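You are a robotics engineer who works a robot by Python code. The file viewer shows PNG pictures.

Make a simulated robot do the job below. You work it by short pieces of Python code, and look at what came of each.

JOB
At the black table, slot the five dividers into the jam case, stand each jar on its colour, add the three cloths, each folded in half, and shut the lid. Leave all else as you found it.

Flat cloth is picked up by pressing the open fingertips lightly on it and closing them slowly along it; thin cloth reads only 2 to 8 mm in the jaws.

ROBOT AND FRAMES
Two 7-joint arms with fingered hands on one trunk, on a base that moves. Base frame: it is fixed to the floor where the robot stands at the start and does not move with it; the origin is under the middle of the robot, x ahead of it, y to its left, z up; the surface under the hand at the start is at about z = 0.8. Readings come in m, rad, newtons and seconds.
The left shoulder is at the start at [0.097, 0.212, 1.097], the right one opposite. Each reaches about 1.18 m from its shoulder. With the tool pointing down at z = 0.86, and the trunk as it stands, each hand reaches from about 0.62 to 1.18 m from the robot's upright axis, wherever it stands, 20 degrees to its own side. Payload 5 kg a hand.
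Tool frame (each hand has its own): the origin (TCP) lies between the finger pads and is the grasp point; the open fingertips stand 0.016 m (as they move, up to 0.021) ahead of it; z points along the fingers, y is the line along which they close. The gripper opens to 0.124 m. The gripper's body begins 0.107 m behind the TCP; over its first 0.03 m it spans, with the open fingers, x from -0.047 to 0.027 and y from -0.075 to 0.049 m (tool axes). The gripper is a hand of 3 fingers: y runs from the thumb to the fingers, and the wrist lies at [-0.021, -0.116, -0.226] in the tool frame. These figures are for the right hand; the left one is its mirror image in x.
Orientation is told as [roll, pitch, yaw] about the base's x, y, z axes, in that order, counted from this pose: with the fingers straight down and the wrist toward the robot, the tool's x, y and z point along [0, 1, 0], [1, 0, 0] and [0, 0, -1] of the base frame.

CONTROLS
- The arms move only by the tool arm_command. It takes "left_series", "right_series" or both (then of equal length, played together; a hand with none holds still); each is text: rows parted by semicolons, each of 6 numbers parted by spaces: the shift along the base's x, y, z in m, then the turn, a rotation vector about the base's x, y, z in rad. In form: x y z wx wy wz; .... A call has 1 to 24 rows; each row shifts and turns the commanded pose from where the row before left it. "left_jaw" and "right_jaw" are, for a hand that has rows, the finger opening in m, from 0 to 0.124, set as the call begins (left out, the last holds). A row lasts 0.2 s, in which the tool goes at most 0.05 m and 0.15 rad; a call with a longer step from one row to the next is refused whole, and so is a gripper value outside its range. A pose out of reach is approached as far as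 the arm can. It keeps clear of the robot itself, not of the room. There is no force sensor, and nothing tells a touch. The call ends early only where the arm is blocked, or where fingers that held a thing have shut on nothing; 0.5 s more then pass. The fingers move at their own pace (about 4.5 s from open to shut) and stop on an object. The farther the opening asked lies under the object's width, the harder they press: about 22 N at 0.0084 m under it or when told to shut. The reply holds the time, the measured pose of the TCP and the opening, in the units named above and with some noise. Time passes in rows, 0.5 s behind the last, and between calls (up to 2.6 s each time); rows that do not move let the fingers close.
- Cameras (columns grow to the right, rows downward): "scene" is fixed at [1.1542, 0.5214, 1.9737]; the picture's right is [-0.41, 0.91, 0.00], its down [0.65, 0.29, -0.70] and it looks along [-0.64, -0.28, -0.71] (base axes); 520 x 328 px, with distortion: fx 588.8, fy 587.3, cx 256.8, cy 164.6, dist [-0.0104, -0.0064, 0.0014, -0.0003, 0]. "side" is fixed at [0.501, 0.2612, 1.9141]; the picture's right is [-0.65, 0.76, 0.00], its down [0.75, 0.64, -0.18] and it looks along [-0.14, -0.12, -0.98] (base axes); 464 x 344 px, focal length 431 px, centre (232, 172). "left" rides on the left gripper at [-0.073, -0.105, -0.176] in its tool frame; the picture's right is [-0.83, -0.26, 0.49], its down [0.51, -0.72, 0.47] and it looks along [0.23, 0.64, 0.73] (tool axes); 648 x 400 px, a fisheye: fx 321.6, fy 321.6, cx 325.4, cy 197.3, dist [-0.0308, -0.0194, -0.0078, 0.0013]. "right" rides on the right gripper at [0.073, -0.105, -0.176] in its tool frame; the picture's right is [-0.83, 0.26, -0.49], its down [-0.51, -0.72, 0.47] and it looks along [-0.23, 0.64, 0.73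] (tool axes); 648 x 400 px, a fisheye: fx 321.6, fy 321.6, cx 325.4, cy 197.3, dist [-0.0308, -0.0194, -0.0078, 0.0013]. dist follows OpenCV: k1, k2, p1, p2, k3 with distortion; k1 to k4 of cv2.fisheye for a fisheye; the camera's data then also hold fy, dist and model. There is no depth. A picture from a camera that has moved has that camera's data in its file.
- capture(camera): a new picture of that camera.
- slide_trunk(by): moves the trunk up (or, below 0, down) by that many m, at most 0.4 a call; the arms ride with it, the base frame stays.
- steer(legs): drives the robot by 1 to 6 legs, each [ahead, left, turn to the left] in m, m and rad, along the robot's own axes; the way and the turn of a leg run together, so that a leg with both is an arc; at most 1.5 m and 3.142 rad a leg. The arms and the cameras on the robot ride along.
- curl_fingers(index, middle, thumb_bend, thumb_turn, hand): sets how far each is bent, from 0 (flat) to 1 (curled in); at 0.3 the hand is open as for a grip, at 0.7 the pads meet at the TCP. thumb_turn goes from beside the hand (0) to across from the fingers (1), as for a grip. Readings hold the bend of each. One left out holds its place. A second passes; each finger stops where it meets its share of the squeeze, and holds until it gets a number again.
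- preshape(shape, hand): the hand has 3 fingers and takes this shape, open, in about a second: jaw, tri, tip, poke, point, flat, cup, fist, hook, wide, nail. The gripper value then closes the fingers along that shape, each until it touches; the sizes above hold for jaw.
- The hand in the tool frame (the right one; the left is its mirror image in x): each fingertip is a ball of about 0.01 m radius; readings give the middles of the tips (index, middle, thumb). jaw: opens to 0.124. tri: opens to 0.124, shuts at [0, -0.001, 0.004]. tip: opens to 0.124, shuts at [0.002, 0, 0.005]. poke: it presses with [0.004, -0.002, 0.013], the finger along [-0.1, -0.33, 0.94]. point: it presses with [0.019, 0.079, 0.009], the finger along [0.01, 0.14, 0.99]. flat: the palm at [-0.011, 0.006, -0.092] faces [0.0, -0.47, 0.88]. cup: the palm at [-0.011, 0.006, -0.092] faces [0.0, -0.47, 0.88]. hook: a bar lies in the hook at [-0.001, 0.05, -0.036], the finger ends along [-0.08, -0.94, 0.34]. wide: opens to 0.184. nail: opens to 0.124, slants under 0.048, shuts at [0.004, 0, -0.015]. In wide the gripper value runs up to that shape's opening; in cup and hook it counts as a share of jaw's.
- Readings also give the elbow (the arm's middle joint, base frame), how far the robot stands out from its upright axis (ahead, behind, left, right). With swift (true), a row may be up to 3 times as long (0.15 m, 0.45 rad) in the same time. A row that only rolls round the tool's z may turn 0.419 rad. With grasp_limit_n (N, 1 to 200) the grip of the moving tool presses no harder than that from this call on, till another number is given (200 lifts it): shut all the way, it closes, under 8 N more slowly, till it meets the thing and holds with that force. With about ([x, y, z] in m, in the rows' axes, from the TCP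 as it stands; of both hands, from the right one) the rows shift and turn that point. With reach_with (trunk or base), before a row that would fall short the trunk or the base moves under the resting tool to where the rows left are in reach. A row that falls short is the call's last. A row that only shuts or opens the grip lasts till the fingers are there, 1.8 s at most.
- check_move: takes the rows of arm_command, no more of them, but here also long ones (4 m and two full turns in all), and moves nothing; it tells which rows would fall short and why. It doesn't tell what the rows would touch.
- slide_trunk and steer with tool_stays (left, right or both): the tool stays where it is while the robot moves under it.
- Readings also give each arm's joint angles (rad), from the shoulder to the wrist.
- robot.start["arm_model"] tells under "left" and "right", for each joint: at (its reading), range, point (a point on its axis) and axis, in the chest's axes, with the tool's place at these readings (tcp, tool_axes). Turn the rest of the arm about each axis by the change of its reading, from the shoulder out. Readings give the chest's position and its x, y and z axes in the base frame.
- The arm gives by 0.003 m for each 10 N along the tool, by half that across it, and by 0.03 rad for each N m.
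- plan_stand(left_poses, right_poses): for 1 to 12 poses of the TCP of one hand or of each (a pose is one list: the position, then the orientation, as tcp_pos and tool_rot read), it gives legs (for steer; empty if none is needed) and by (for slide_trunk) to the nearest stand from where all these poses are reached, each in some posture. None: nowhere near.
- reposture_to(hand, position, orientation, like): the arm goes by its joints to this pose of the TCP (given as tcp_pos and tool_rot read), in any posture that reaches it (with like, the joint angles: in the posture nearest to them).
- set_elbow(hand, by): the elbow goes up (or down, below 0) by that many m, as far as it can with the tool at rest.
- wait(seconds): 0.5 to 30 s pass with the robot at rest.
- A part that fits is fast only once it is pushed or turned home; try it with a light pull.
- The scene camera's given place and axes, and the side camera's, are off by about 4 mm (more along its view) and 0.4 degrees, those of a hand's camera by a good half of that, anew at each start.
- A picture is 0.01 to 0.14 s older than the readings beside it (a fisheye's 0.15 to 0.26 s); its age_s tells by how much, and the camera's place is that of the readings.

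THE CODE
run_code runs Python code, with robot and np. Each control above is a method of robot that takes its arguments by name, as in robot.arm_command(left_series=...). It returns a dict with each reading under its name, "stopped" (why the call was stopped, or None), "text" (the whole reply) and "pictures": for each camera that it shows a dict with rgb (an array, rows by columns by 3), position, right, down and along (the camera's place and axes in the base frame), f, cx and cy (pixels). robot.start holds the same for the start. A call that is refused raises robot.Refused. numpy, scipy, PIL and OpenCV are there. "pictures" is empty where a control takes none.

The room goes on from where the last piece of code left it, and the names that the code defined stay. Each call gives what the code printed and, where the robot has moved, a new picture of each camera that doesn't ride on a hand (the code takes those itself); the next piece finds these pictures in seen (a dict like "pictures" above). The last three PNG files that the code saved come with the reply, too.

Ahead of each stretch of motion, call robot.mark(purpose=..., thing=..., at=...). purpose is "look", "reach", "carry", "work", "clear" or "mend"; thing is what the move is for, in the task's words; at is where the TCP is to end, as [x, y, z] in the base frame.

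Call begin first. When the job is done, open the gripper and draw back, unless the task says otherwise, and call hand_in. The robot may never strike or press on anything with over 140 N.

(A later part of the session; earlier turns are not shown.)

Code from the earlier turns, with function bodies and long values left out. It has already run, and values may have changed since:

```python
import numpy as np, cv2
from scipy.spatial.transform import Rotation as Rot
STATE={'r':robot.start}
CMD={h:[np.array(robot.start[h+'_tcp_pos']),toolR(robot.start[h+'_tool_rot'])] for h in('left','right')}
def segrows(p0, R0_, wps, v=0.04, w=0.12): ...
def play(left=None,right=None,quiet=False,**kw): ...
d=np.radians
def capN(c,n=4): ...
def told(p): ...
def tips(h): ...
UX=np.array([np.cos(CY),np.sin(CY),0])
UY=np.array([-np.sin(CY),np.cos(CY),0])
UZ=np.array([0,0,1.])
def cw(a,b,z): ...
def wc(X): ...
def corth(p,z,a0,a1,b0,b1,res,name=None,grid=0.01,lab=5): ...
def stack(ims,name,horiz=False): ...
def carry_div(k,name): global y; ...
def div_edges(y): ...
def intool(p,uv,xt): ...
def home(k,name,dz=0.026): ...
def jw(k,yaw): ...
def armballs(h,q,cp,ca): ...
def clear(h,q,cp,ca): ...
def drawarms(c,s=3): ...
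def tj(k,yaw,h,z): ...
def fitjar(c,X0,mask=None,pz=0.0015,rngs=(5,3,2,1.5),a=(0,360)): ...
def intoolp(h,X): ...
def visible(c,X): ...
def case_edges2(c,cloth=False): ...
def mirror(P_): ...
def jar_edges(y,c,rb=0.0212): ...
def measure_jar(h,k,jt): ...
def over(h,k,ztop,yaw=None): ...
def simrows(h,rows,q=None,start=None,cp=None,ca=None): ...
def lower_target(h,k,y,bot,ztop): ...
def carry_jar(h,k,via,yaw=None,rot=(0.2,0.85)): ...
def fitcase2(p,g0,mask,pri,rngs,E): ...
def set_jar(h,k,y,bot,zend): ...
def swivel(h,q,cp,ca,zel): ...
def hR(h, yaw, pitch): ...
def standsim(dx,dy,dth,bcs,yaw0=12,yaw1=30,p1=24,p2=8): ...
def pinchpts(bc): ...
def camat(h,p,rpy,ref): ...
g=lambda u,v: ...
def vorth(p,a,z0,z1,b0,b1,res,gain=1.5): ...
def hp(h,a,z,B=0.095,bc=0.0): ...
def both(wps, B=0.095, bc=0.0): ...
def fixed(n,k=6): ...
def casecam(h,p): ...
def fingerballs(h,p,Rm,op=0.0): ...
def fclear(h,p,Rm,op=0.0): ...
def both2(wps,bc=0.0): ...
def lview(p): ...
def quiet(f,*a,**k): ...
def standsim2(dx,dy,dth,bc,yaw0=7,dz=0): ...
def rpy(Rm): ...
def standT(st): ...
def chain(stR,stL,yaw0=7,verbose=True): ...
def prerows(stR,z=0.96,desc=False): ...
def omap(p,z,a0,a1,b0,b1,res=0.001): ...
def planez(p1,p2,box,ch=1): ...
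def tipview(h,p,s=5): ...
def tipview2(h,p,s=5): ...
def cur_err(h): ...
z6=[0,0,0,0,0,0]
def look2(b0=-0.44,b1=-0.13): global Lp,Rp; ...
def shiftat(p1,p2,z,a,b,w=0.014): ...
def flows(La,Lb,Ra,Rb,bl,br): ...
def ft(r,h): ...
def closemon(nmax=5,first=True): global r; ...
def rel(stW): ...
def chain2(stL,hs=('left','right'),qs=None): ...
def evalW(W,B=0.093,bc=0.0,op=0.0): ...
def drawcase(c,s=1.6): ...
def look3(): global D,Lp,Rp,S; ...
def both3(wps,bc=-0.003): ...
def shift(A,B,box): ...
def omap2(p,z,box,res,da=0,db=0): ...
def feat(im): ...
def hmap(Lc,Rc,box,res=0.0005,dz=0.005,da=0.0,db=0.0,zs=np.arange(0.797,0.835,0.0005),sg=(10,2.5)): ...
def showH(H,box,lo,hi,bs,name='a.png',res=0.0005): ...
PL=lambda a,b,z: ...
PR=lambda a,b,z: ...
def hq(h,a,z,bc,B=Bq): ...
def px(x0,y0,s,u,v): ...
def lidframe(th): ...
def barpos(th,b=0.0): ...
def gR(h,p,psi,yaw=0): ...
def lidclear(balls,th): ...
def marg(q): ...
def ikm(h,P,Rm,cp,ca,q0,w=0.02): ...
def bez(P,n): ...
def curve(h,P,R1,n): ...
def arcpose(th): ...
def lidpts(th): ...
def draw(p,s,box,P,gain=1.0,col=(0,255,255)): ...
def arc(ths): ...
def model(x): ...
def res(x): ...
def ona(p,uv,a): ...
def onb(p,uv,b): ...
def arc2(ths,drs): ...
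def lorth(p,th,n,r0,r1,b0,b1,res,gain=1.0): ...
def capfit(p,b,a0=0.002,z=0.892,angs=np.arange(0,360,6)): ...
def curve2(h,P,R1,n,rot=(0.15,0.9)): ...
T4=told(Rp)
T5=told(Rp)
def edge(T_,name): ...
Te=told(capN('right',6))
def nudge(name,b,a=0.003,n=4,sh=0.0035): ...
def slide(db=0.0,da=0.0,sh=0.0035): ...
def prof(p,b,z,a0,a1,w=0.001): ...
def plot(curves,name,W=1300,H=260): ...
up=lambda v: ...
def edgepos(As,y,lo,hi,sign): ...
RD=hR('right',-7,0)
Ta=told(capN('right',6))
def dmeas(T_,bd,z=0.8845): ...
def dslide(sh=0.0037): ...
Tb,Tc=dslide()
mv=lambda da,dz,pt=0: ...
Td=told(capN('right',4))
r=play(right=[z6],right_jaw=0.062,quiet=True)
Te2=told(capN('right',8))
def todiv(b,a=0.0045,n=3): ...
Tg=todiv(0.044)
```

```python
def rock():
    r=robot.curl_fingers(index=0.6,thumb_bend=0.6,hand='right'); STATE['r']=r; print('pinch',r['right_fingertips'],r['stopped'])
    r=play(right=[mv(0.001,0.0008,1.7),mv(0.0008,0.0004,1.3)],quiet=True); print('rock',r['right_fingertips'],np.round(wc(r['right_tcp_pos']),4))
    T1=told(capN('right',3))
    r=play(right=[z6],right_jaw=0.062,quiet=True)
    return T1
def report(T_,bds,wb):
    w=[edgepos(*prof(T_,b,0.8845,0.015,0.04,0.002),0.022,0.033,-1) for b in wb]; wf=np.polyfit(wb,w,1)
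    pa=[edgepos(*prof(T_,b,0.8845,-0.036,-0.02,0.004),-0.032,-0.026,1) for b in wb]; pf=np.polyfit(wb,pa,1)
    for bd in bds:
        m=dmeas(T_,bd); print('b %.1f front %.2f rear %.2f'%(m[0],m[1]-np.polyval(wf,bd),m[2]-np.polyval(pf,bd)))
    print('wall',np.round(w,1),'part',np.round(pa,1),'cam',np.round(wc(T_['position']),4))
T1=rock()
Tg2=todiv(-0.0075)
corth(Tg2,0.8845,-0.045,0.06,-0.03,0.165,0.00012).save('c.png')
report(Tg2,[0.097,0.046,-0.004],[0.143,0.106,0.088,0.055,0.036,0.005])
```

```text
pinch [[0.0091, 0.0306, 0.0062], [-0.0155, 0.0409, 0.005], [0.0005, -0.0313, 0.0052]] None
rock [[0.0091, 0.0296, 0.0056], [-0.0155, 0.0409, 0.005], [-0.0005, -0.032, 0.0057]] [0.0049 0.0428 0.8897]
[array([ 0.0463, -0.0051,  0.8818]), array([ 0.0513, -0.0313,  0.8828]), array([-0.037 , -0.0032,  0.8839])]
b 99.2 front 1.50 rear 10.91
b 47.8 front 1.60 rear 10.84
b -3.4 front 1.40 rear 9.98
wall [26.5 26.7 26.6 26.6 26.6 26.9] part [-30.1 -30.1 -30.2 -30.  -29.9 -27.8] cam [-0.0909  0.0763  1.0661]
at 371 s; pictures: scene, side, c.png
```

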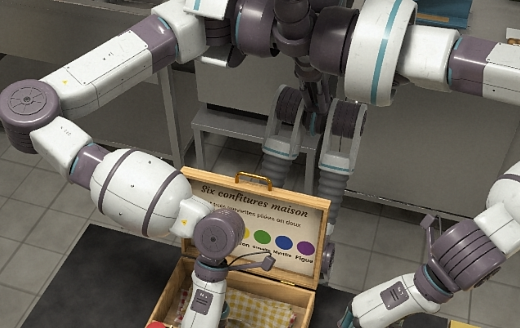

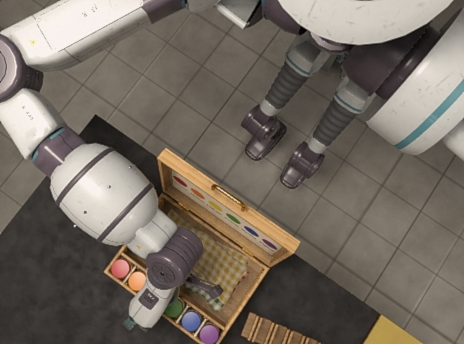

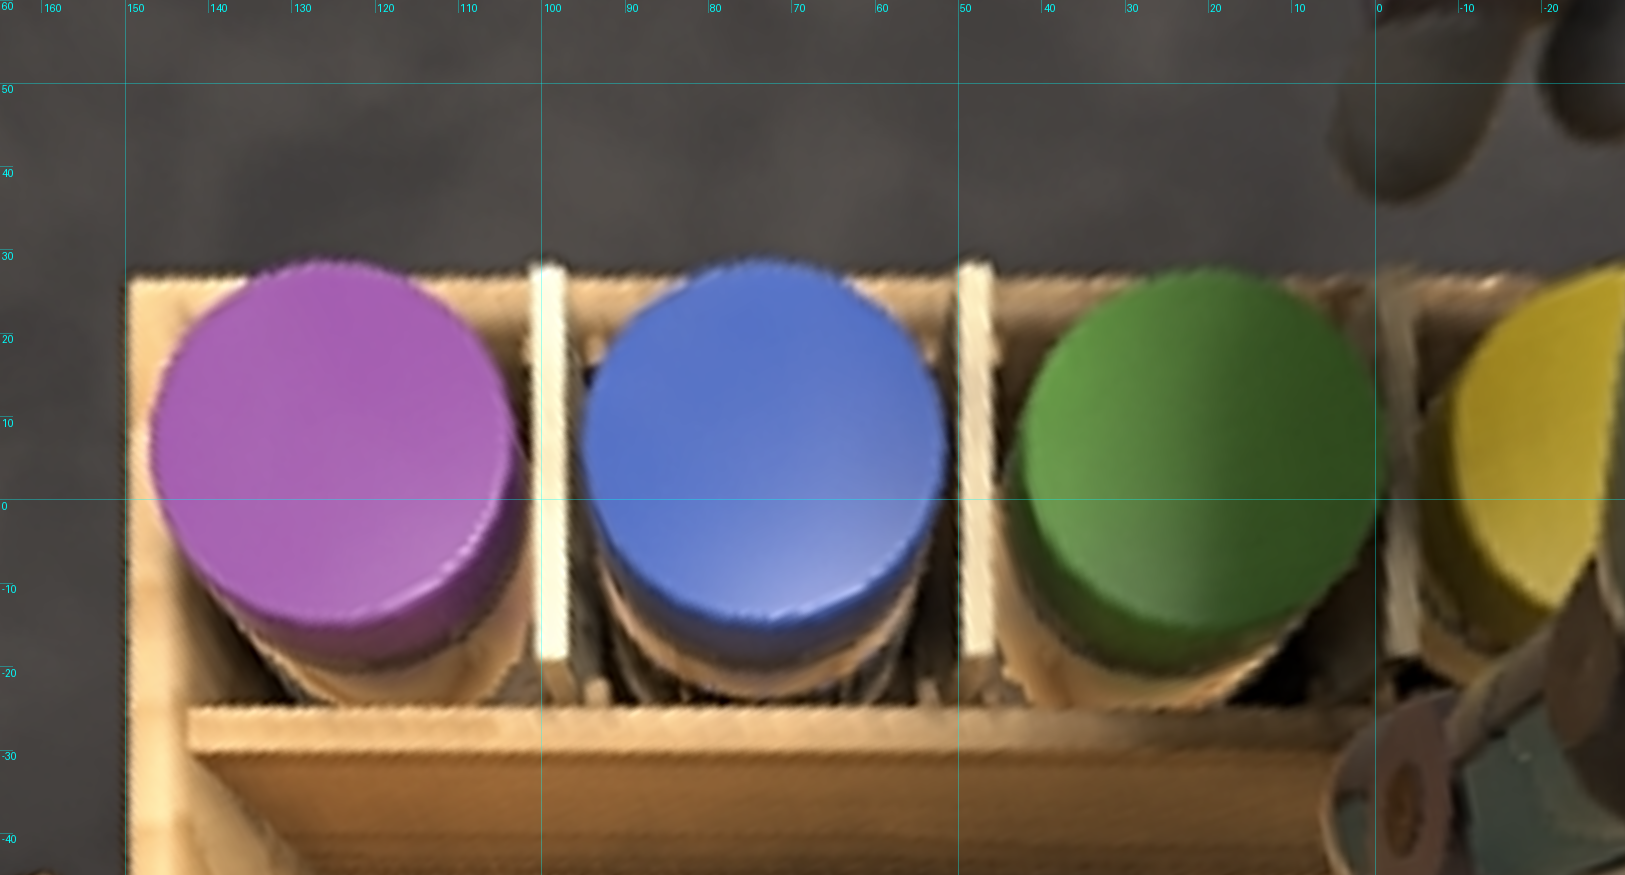

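```python
def sub(As,y,lo,hi,sign):
    # half-level crossing next to the steepest point
    g=np.gradient(y)*sign; m=(As>lo)&(As<hi); i=int(np.argmax(np.where(m,g,-9))); w=np.clip(g[max(0,i-9):i+10],0,None)**2
    return float((As[max(0,i-9):i+10]*w).sum()/w.sum()*1000)
def meas(T_,bd,z=0.8845):
    bs=np.arange(bd-0.003,bd+0.003,0.0002); sc=[prof(T_,b,z,0.0,0.012,0.0012)[1].mean() for b in bs]; b=bs[int(np.argmax(sc))]
    As,y=prof(T_,b,z,-0.03,0.04,0.001); fe=sub(As,y,0.022,0.034,-1); re=sub(As,y,-0.023,-0.012,1)
    w=np.mean([sub(*prof(T_,b+s*0.0075,z,0.015,0.04,0.003),0.021,0.031,-1) for s in(1,-1)])
    pa=sub(*prof(T_,b+0.02,z,-0.04,-0.02,0.008),-0.034,-0.026,1)
    c=wc(T_['position']); ca_,H=c[0]*1000,(c[2]-z)*1000
    # rim 16 mm under the divider's top; scale fixed by wall-to-partition distance of 61 mm
    k=61.0/(w-pa); Hr=H*k; f=lambda x,h:(x-ca_)*(Hr-h)/H
    return 'b%6.1f front gap %.2f rear gap %.2f len %.1f'%(b*1000,f(w,0)-8-f(fe,16),f(re,16)-f(pa,0)-5,f(fe,16)-f(re,16))
for nm,T_,bds in(('T4',T4,[0.0985,0.0484,-0.0017,-0.052]),('T5',T5,[0.0975,0.0475,-0.0026]),('Te',Te,[0.0985,0.0484,-0.0024]),('Tg',Tg,[0.0966,0.0455]),('T1',T1,[0.0966,0.0455]),('Tg2',Tg2,[0.099,0.0478,-0.0034])):
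    print(nm,' | '.join(meas(T_,b) for b in bds))
stack([corth(t,0.8845,-0.032,0.036,0.02,0.125,0.0001) for t in(Tg,T1)],'c.png')
```

```text
T4 b  98.5 front gap 0.19 rear gap 1.09 len 46.7 | b  48.4 front gap 0.03 rear gap 1.22 len 46.8 | b  -1.7 front gap 0.57 rear gap 0.84 len 46.6 | b -52.2 front gap 1.06 rear gap 0.38 len 46.6
T5 b  97.5 front gap 0.29 rear gap 1.08 len 46.6 | b  47.5 front gap 0.15 rear gap 1.23 len 46.6 | b  -2.6 front gap 0.36 rear gap 0.76 len 46.9
Te b  98.9 front gap 0.44 rear gap 1.15 len 46.4 | b  48.4 front gap 0.04 rear gap 1.35 len 46.6 | b  -2.4 front gap 0.59 rear gap 0.68 len 46.7
Tg b  96.6 front gap 0.90 rear gap 0.74 len 46.4 | b  45.1 front gap 0.30 rear gap 0.17 len 47.5
T1 b  99.0 front gap 0.64 rear gap 1.08 len 46.3 | b  46.9 front gap -3.41 rear gap 9.18 len 42.2
Tg2 b  99.2 front gap 0.87 rear gap 0.48 len 46.6 | b  47.8 front gap 0.68 rear gap 1.02 len 46.3 | b  -3.4 front gap 1.00 rear gap -1.20 len 48.2
at 371 s; pictures: c.png
```

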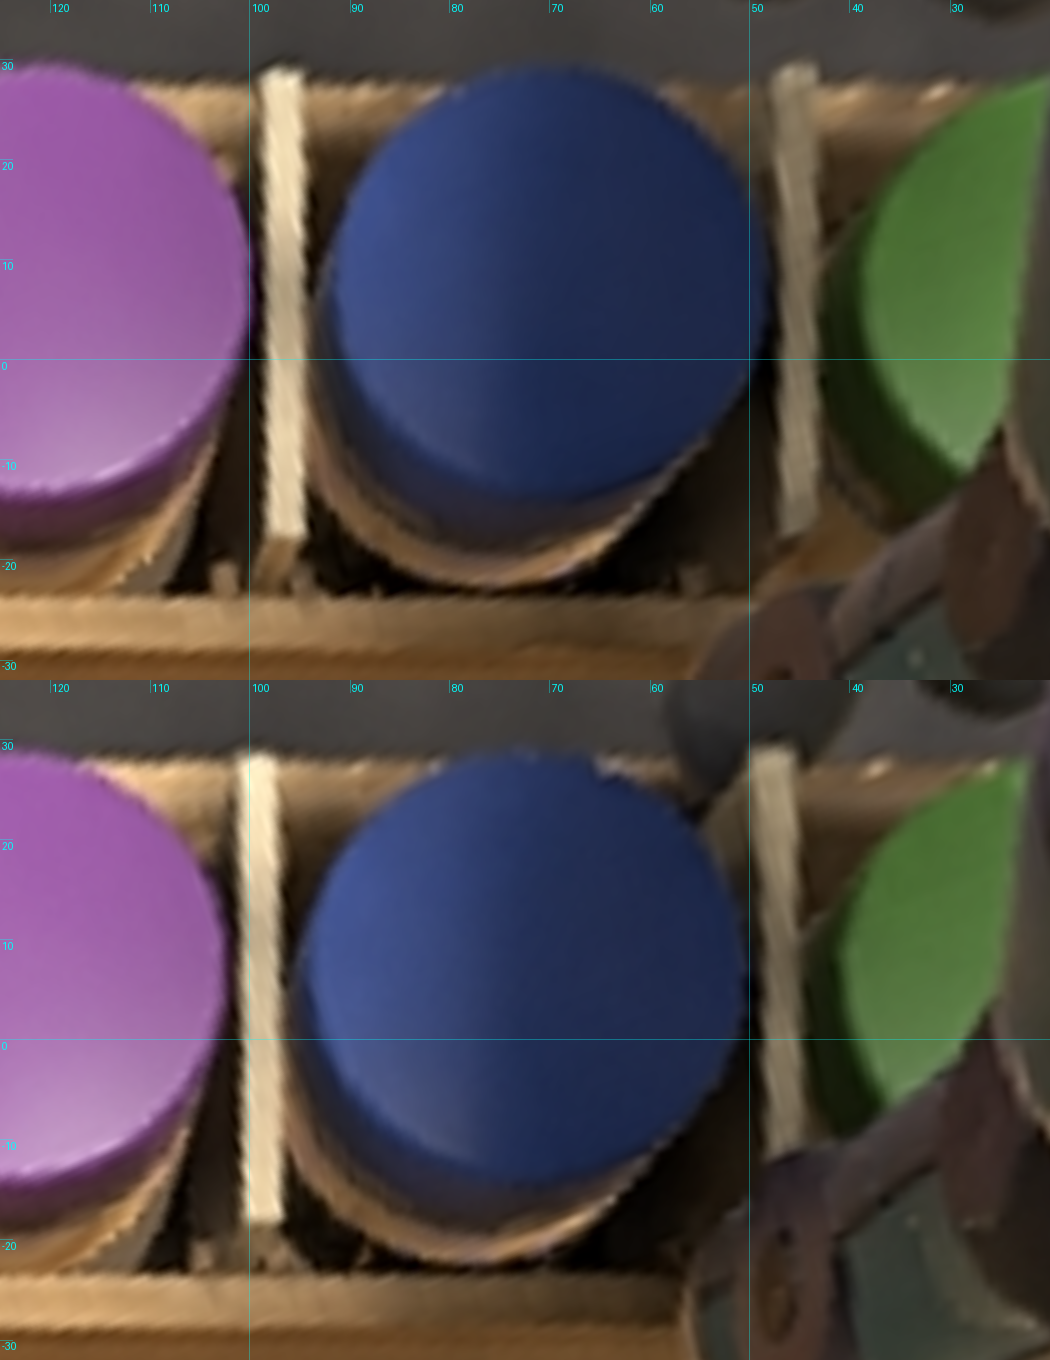

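```python
def reseat():
    r=robot.curl_fingers(index=0.6,thumb_bend=0.6,hand='right'); STATE['r']=r; print('pinch',r['right_fingertips'],r['stopped'])
    r=play(right=[mv(-0.0008,0.003,0.8),mv(-0.0007,0.003,1.7)],quiet=True); print('up',r['right_fingertips'],np.round(wc(r['right_tcp_pos']),4))
    T1=told(capN('right',4))
    r=play(right=[mv(0,-0.003),mv(0,-0.002)],quiet=True); print('down',r['right_fingertips'],np.round(wc(r['right_tcp_pos']),4))
    T2=told(capN('right',4))
    r=play(right=[z6],right_jaw=0.062,quiet=True)
    return T1,T2,told(capN('right',12))
U1,U2,U3=reseat()
stack([corth(t,0.8845,-0.032,0.038,-0.03,0.125,0.00012) for t in(U1,U2,U3)],'c.png')
print(' | '.join(meas(U3,b) for b in[0.099,0.0478,-0.0034]))
```

```text
pinch [[0.0083, 0.0312, 0.0058], [-0.0154, 0.0458, 0.0049], [-0.0011, -0.0309, 0.0044]] None
up [[0.0083, 0.0312, 0.0058], [-0.0154, 0.0458, 0.0049], [0.0, -0.032, 0.0045]] [ 0.0037 -0.0089  0.8932]
down [[0.0083, 0.0312, 0.0058], [-0.0154, 0.0458, 0.0049], [-0.0005, -0.031, 0.005]] [ 0.0035 -0.0082  0.8899]
b  99.2 front gap 0.76 rear gap 0.65 len 46.6 | b  48.0 front gap 0.41 rear gap 1.06 len 46.5 | b  -4.6 front gap -4.15 rear gap 5.19 len 47.0
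at 375 s; pictures: scene, side, c.png
```

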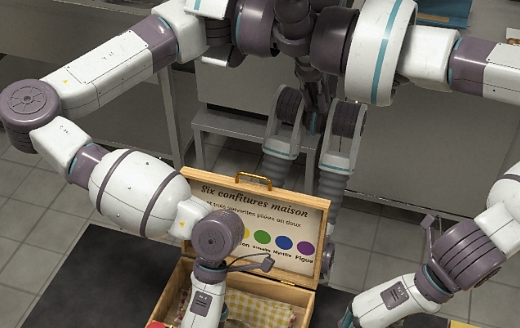

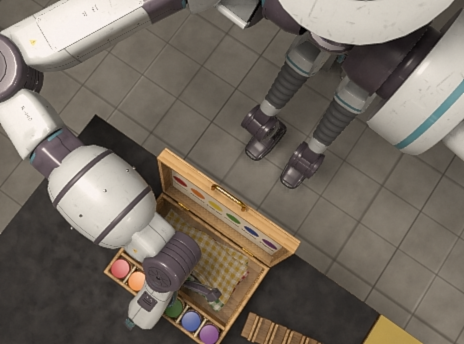

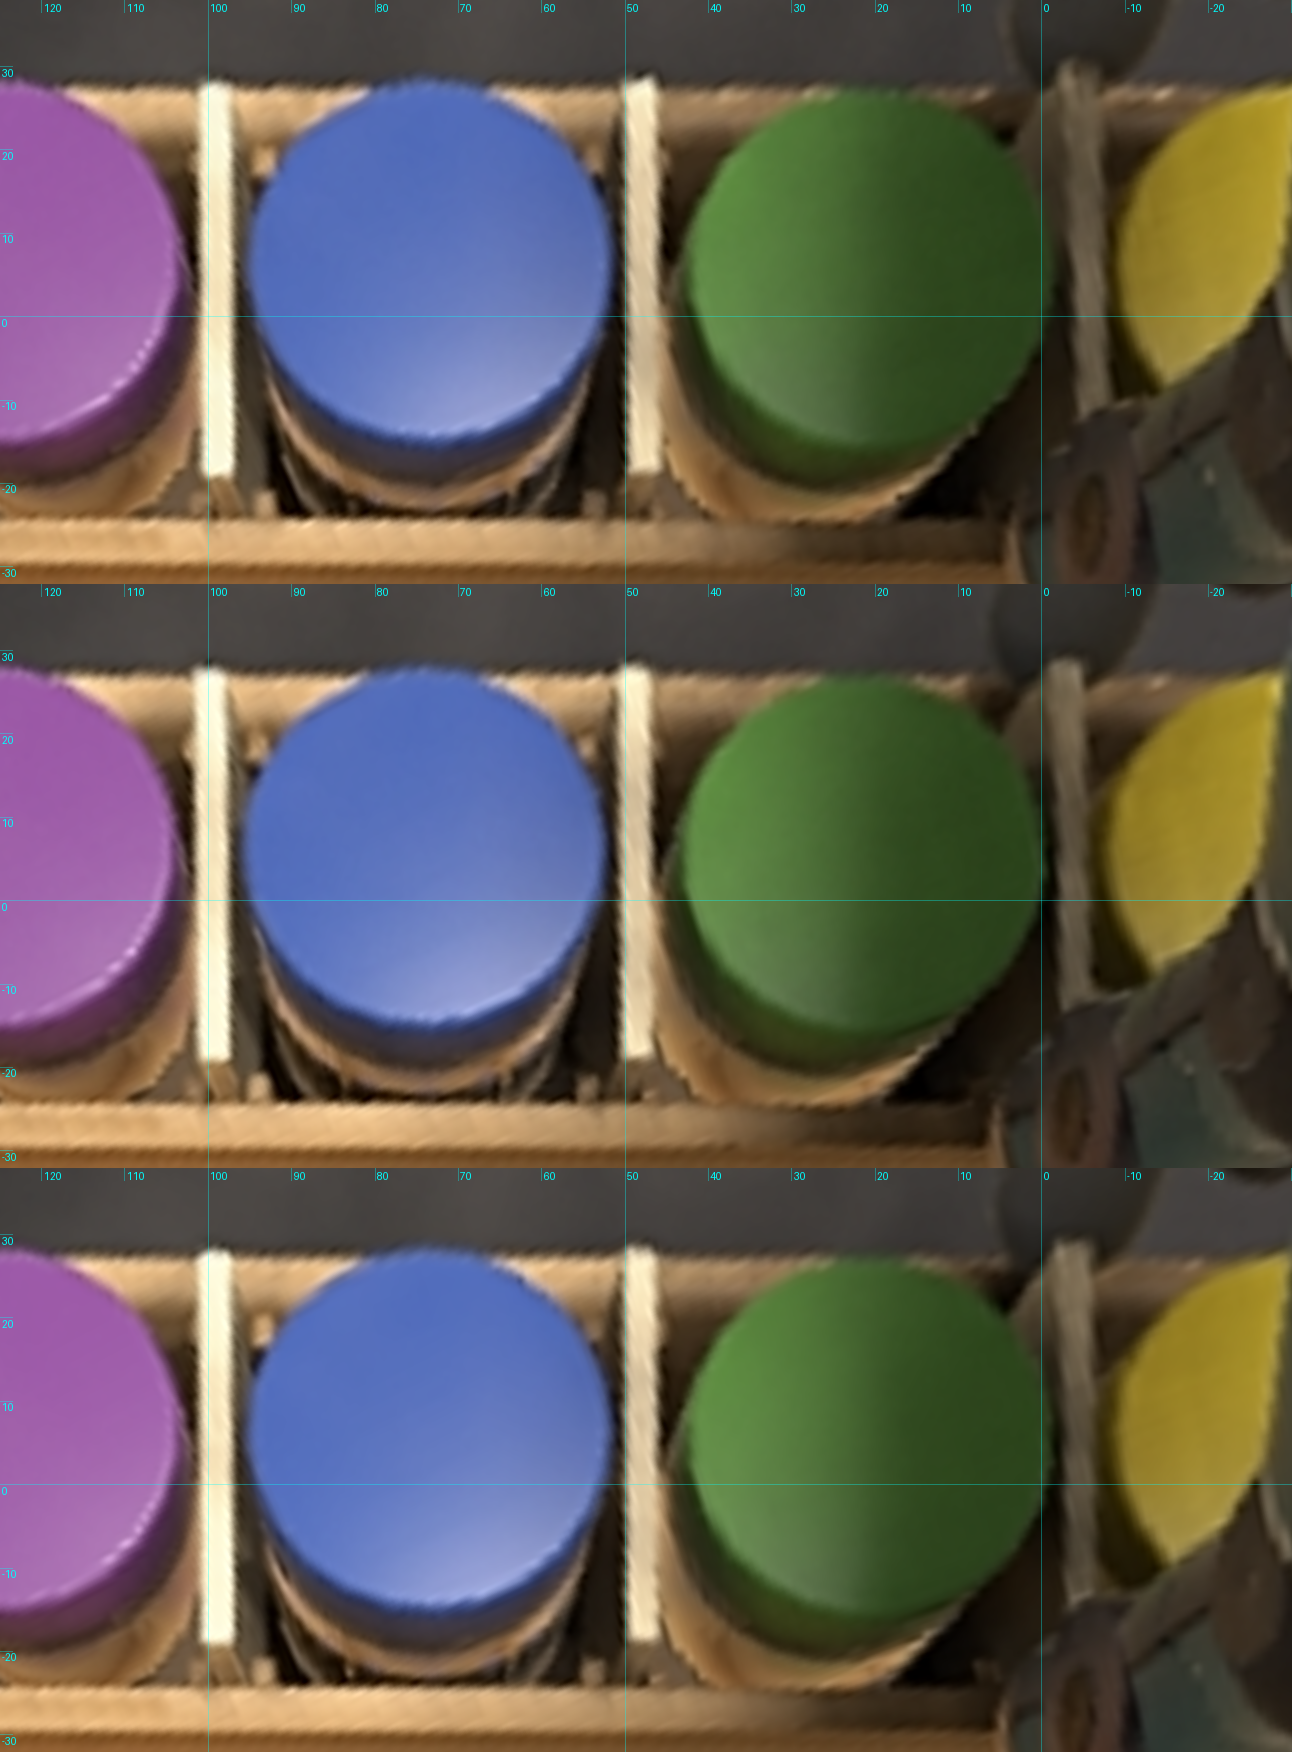

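```python
r=STATE['r']; print(r['clock'],r['right_fingertips'],r['right_bend'],r['right_finger_gap'],r['right_shape'],r['stopped']); print(r['text'][:600])
U4=told(capN('right',10))
corth(U4,0.8845,-0.045,0.06,-0.03,0.125,0.00012).save('c.png')
print(' | '.join(meas(U4,b) for b in[0.099,0.0478,-0.0034]))
```

```text
374.6 [[0.0079, 0.0315, 0.0064], [-0.0154, 0.0458, 0.0049], [-0.0003, -0.0332, 0.0041]] [0.55, 0.46, 0.6, 1.0] 0.0433 jaw None
clock: 374.6
left_tcp_pos: [0.6181, 0.4972, 1.0295]
left_tool_rot: [0.0, -0.002, -0.861]
left_finger_gap: 0.0414
left_shape: jaw
left_bend: [0.57, 0.57, 0.57, 1.0]
left_fingertips: [[-0.0091, 0.0293, 0.0057], [0.0152, 0.0296, 0.0042], [-0.0006, -0.0306, 0.0034]]
left_joint angles: [-0.255, 1.824, 0.634, 2.061, 1.901, -0.768, -0.347]
left_elbow: [0.183, 0.8222, 1.33]
right_tcp_pos: [0.6908, 0.205, 0.8889]
right_tool_rot: [-0.005, 0.047, -0.019]
right_finger_gap: 0.0433
right_shape: jaw
right_bend: [0.55, 0.46, 0.6, 1.0]
right_fingertips: [[0.0079, 0.0315, 0.0064], [-0.0154, 0.0458, 0.0049], [-0
b  99.2 front gap 0.69 rear gap 0.55 len 46.8 | b  48.2 front gap 0.34 rear gap 1.17 len 46.5 | b  -4.4 front gap -4.36 rear gap 3.59 len 48.8
at 375 s; pictures: c.png
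```

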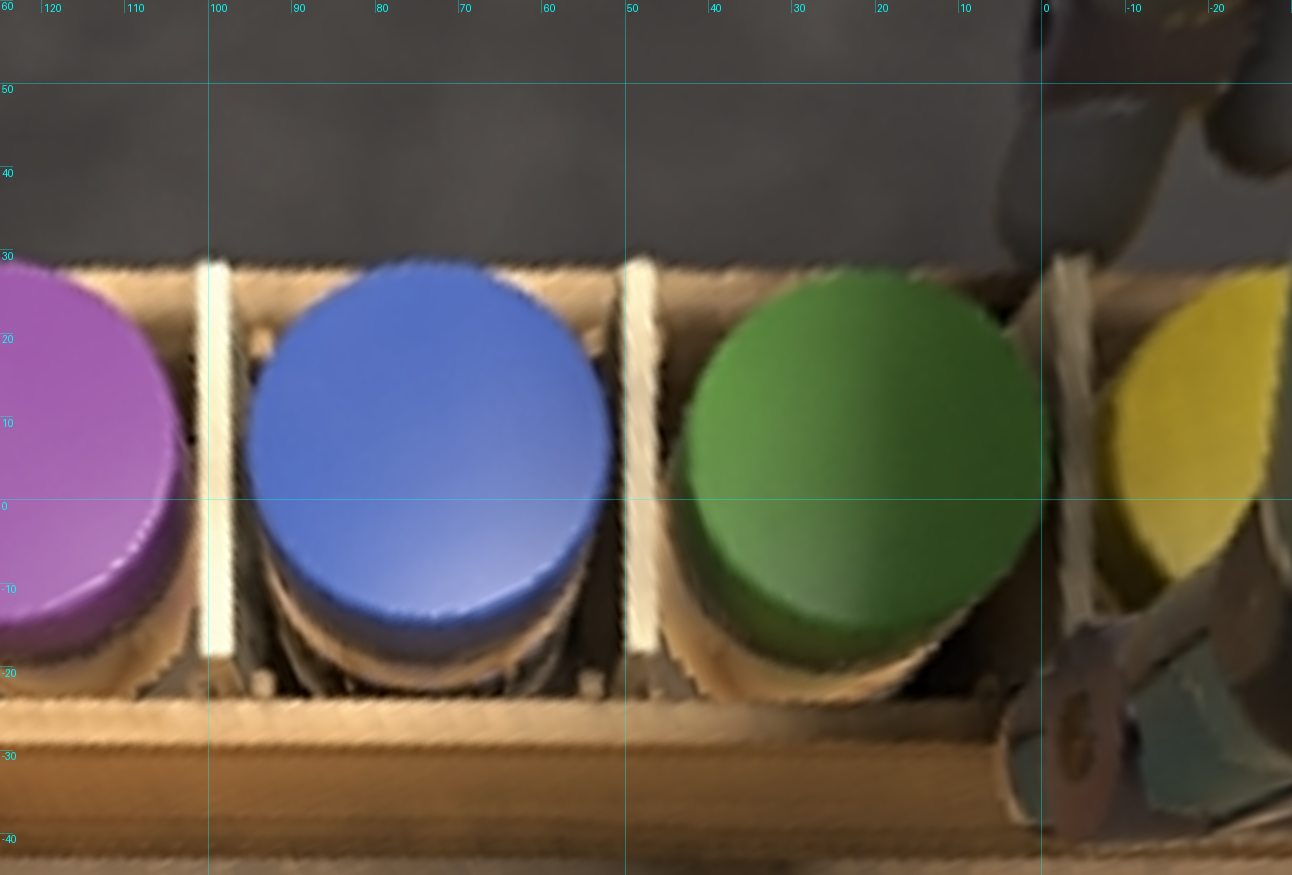

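```python
r=play(right=[z6,z6],right_jaw=0.066); print(r['right_fingertips'],r['right_bend'])
U5=told(capN('right',14))
corth(U5,0.8845,-0.045,0.06,-0.03,0.125,0.00012).save('c.png')
print(' | '.join(meas(U5,b) for b in[0.099,0.0478,-0.0034]))
```

```text
t 376.8 stopped None
right [0.6909, 0.205, 0.8887] [-0.005, 0.047, -0.019] gap 0.0666 elbow [0.532, -0.2419, 1.217] q [1.997, 0.482, -1.798, 1.969, 0.829, -1.386, 1.669]
  err [ 1.  -1.6 -1.3] [0.    0.004 0.004]
[[0.0073, 0.0427, 0.0046], [-0.0164, 0.0427, 0.0053], [-0.0008, -0.0445, 0.0029]] [0.49, 0.48, 0.49, 1.0]
b  99.2 front gap 0.67 rear gap 0.57 len 46.8 | b  48.0 front gap 0.48 rear gap 1.20 len 46.3 | b  -3.4 front gap 0.71 rear gap -1.23 len 48.5
at 377 s; pictures: scene, side, c.png
```

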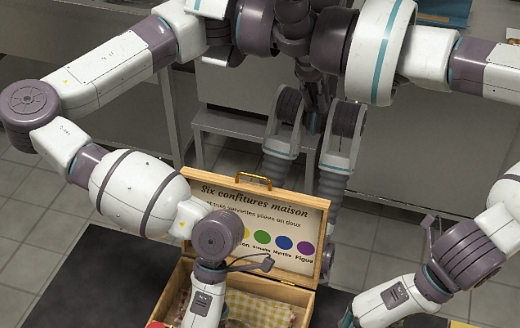

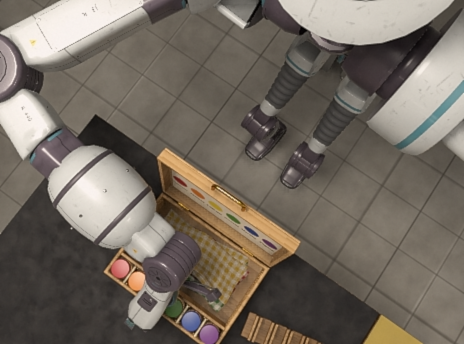

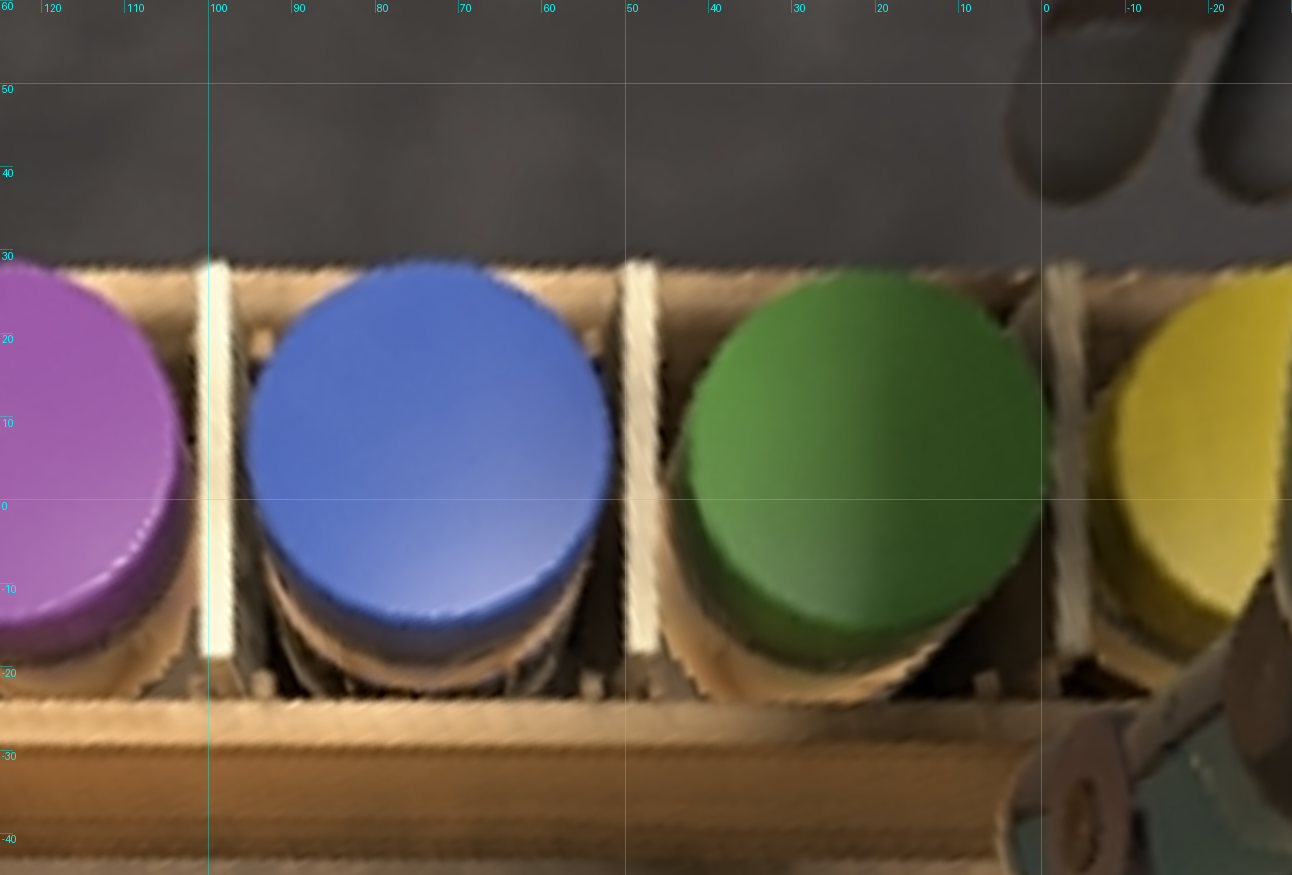

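```python
r=play(right=segrows(*CMD['right'],[(cw(0.0025,-0.0068,0.889),RD,1)]),quiet=True); print([np.round(wc(t),4) for t in tips('right')])
def hold_back(back=0.0045):
    r=robot.curl_fingers(index=0.6,thumb_bend=0.6,hand='right'); STATE['r']=r; print('pinch',r['right_fingertips'],r['stopped'])
    r=play(right=[mv(-0.3*back,0.002,1.0),mv(-0.45*back,0.0015,1.2),mv(-0.25*back,-0.002,0.0)],quiet=True); print('back',r['right_fingertips'],np.round(wc(r['right_tcp_pos']),4))
    return told(capN('right',8))
V1=hold_back()
corth(V1,0.8845,-0.045,0.06,-0.03,0.125,0.00012).save('c.png')
```

```text
[array([ 0.0462, -0.0057,  0.8836]), array([ 0.0434, -0.0292,  0.8828]), array([-0.0414, -0.0034,  0.8855])]
pinch [[0.0089, 0.0332, 0.006], [-0.0164, 0.0427, 0.0053], [0.0011, -0.0297, 0.0057]] None
back [[0.0096, 0.0313, 0.0061], [-0.0164, 0.0427, 0.0053], [-0.0024, -0.0321, 0.0044]] [ 7.0e-04 -8.2e-03  8.9e-01]
at 380 s; pictures: scene, side, c.png
```

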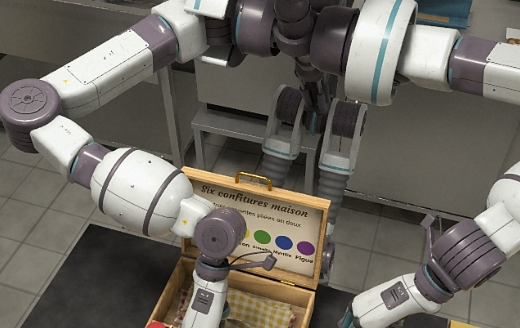

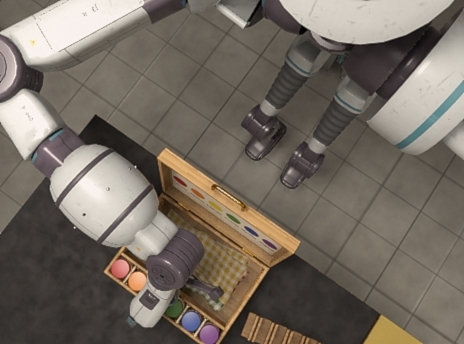

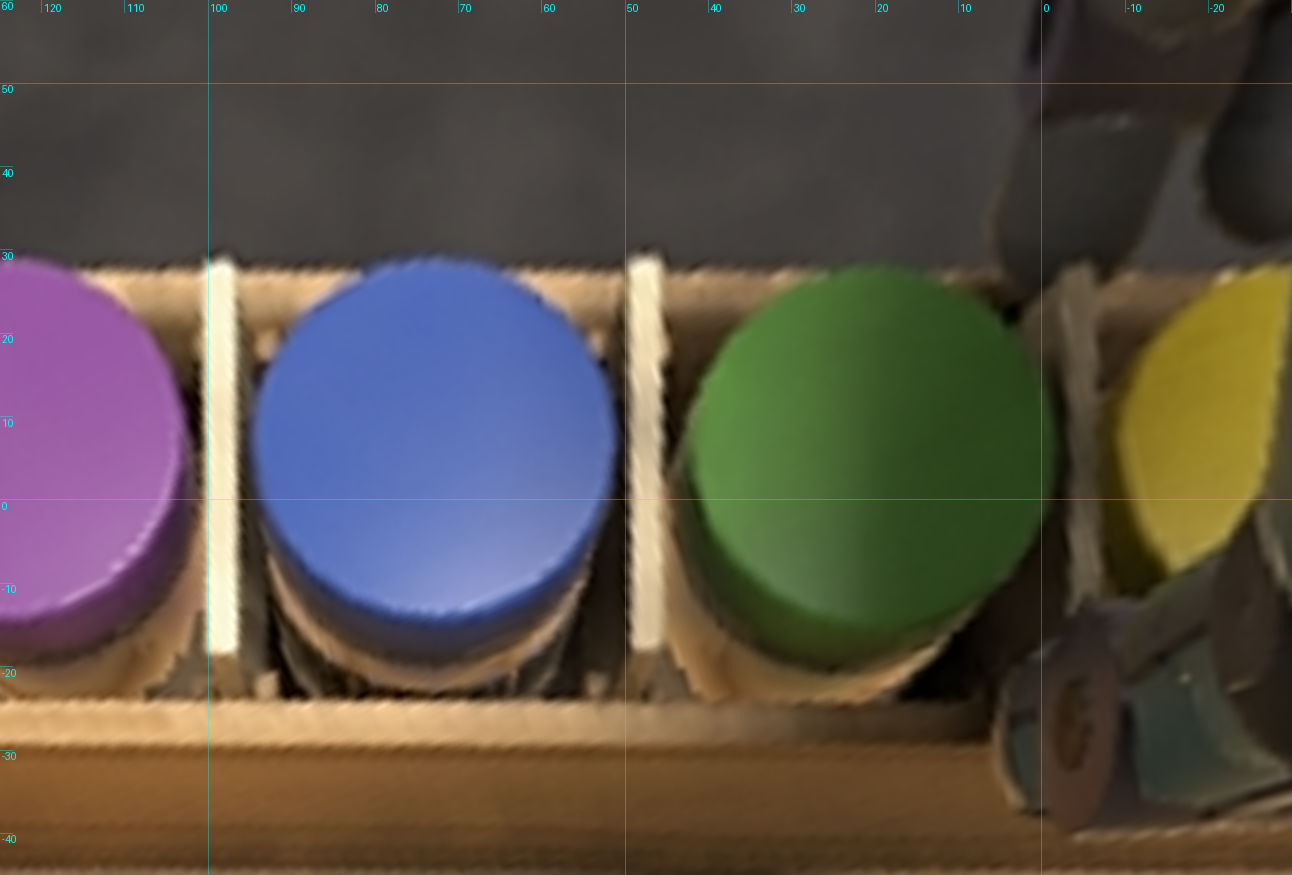

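```python
r=play(right=[z6,z6],right_jaw=0.061,quiet=True); print(r['right_fingertips'],r['right_finger_gap'])
V2=told(capN('right',14))
corth(V2,0.8845,-0.045,0.06,-0.03,0.125,0.00012).save('c.png')
print(' | '.join(meas(V2,b) for b in[0.099,0.0478,-0.0034]))
for b in(0.099,0.0478,-0.0034): print(dmeas(V2,b))
```

```text
[[0.008, 0.0394, 0.0047], [-0.0171, 0.0461, 0.005], [0.0003, -0.0418, 0.0033]] 0.0648
b  99.2 front gap 0.88 rear gap 0.50 len 46.6 | b  48.0 front gap 0.43 rear gap 0.97 len 46.6 | b  -4.6 front gap -4.46 rear gap -0.98 len 53.4
(np.float64(99.2), np.float64(28.7), np.float64(-18.6))
(np.float64(48.0), np.float64(29.1), np.float64(-18.2))
(np.float64(-4.6), np.float64(30.2), np.float64(-19.1))
at 381 s; pictures: scene, side, c.png
```

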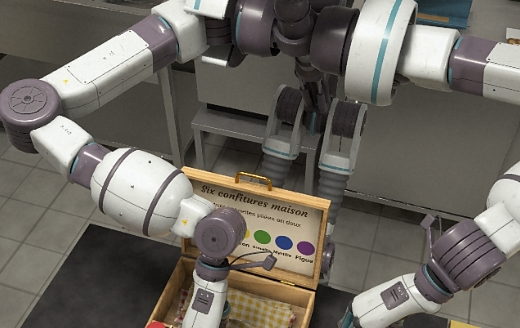

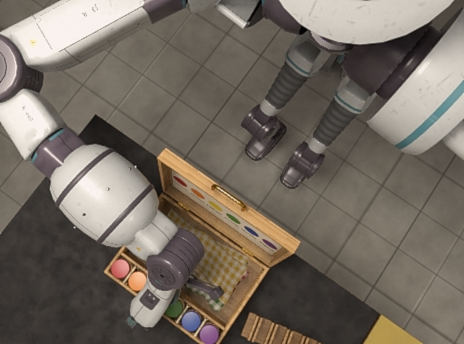

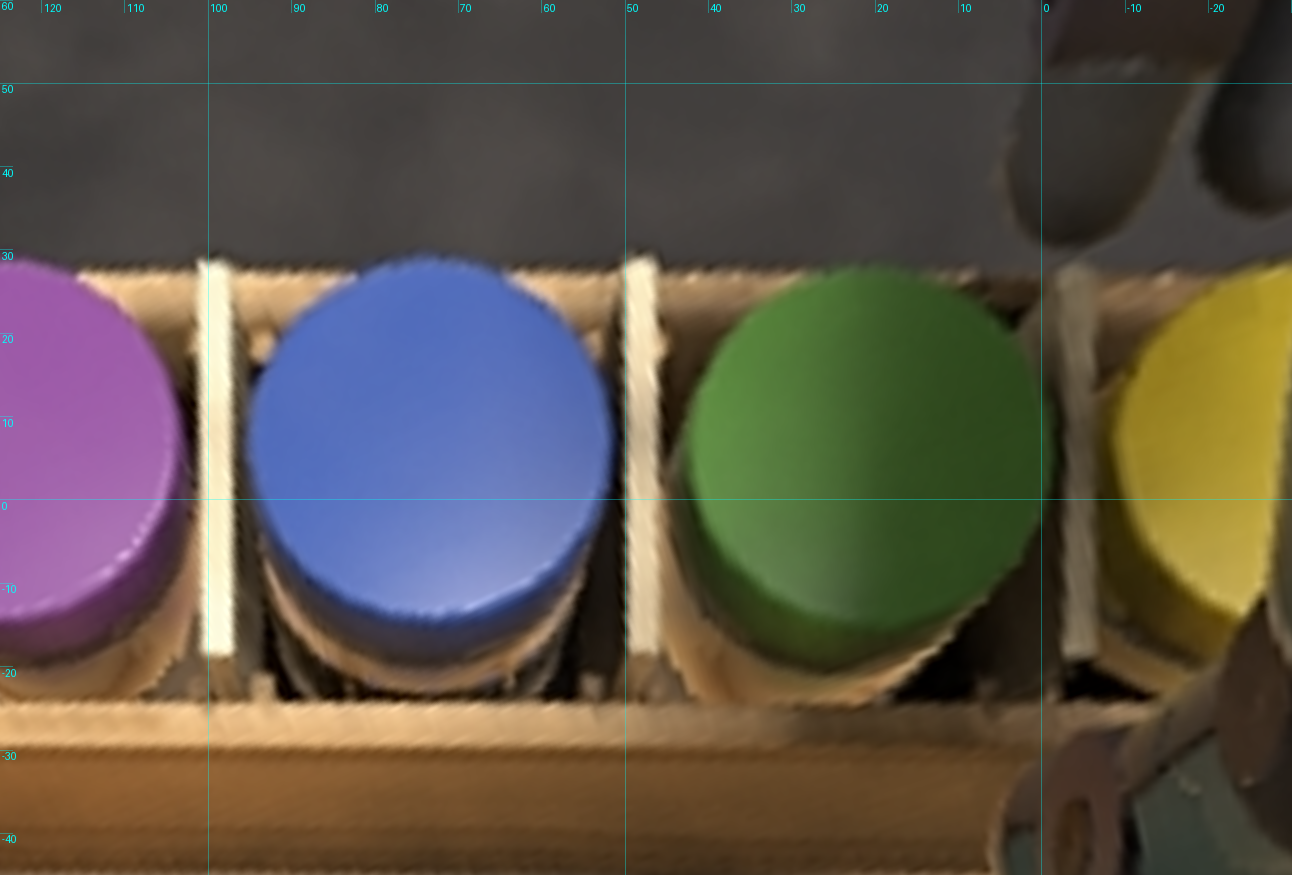

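```python
Tg3=todiv(0.0452,a=0.003)
corth(Tg3,0.8845,-0.045,0.06,0.01,0.125,0.0001).save('c.png'); print(dmeas(Tg3,0.099),dmeas(Tg3,0.048))
```

```text
[array([0.0442, 0.0471, 0.8836]), array([0.0431, 0.0232, 0.8839]), array([-0.0365,  0.0496,  0.8852])]
(np.float64(100.6), np.float64(29.3), np.float64(-17.9)) (np.float64(49.6), np.float64(33.9), np.float64(-17.6))
at 383 s; pictures: scene, side, c.png
```

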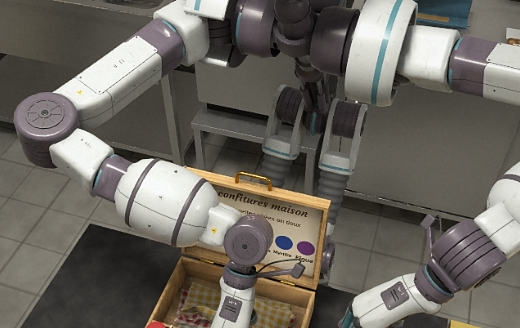

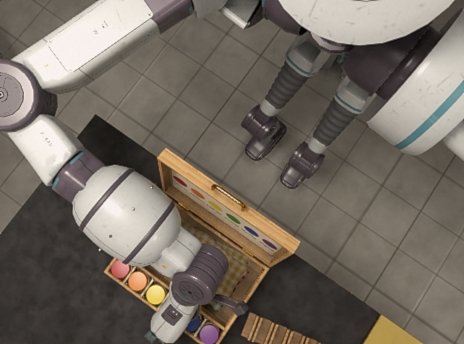

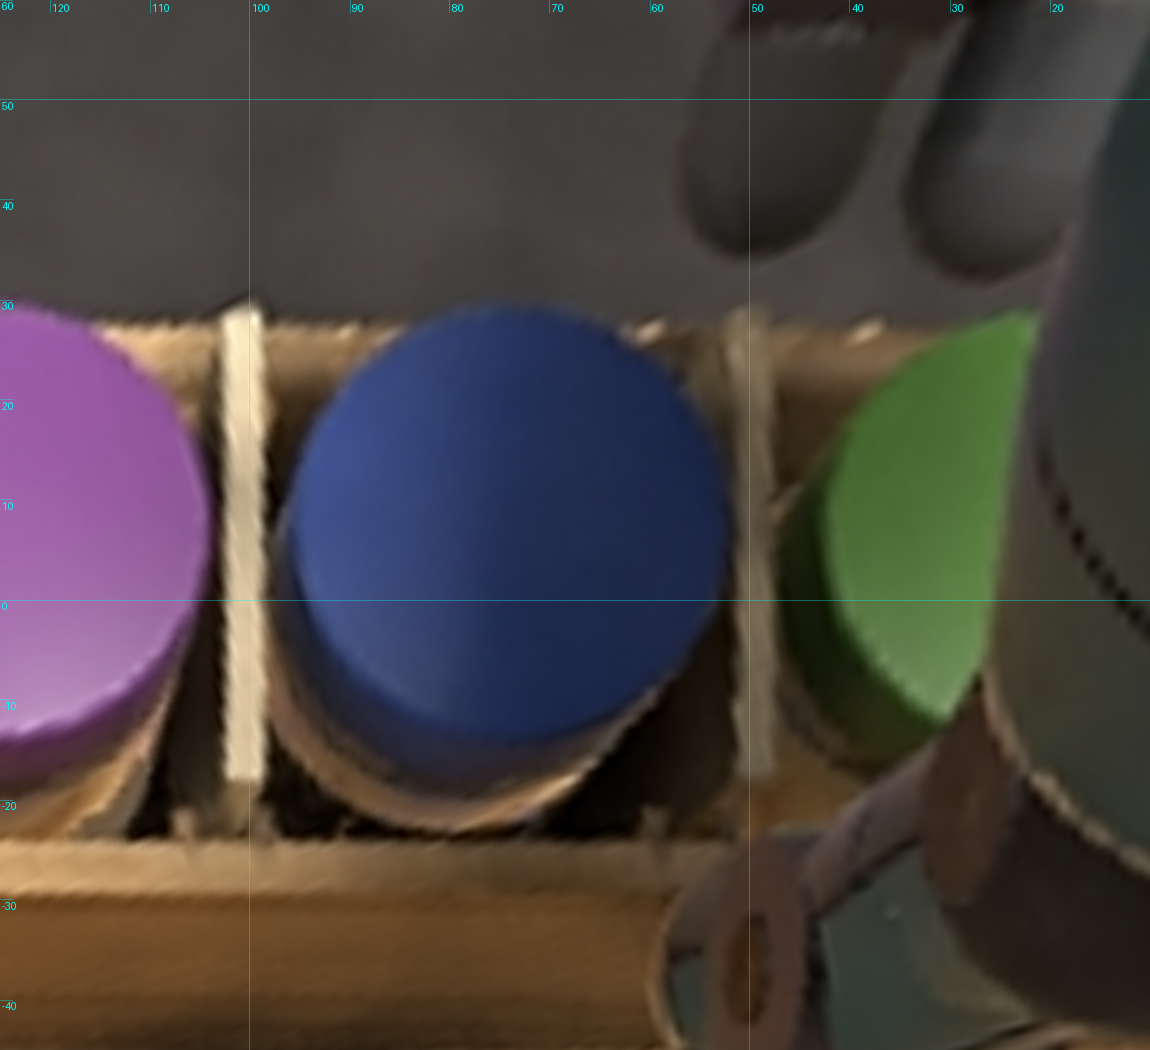

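```python
V3=hold_back(0.005)
r=play(right=[z6,z6],right_jaw=0.065,quiet=True); print(r['right_fingertips'],r['right_finger_gap'])
V4=told(capN('right',14))
stack([corth(t,0.8845,-0.032,0.04,0.01,0.125,0.0001) for t in(V3,V4)],'c.png'); print(dmeas(V4,0.1),dmeas(V4,0.049))
```

```text
pinch [[0.0084, 0.0321, 0.0062], [-0.0159, 0.0413, 0.0044], [0.0004, -0.0294, 0.0045]] None
back [[0.0094, 0.0325, 0.0056], [-0.0159, 0.0413, 0.0044], [0.0008, -0.0285, 0.004]] [-2.000e-04  4.420e-02  8.898e-01]
[[0.0077, 0.042, 0.0048], [-0.0156, 0.048, 0.0044], [-0.0003, -0.0427, 0.0039]] 0.0684
(np.float64(98.8), np.float64(28.6), np.float64(-18.2)) (np.float64(47.6), np.float64(28.6), np.float64(-18.8))
at 386 s; pictures: scene, side, c.png
```

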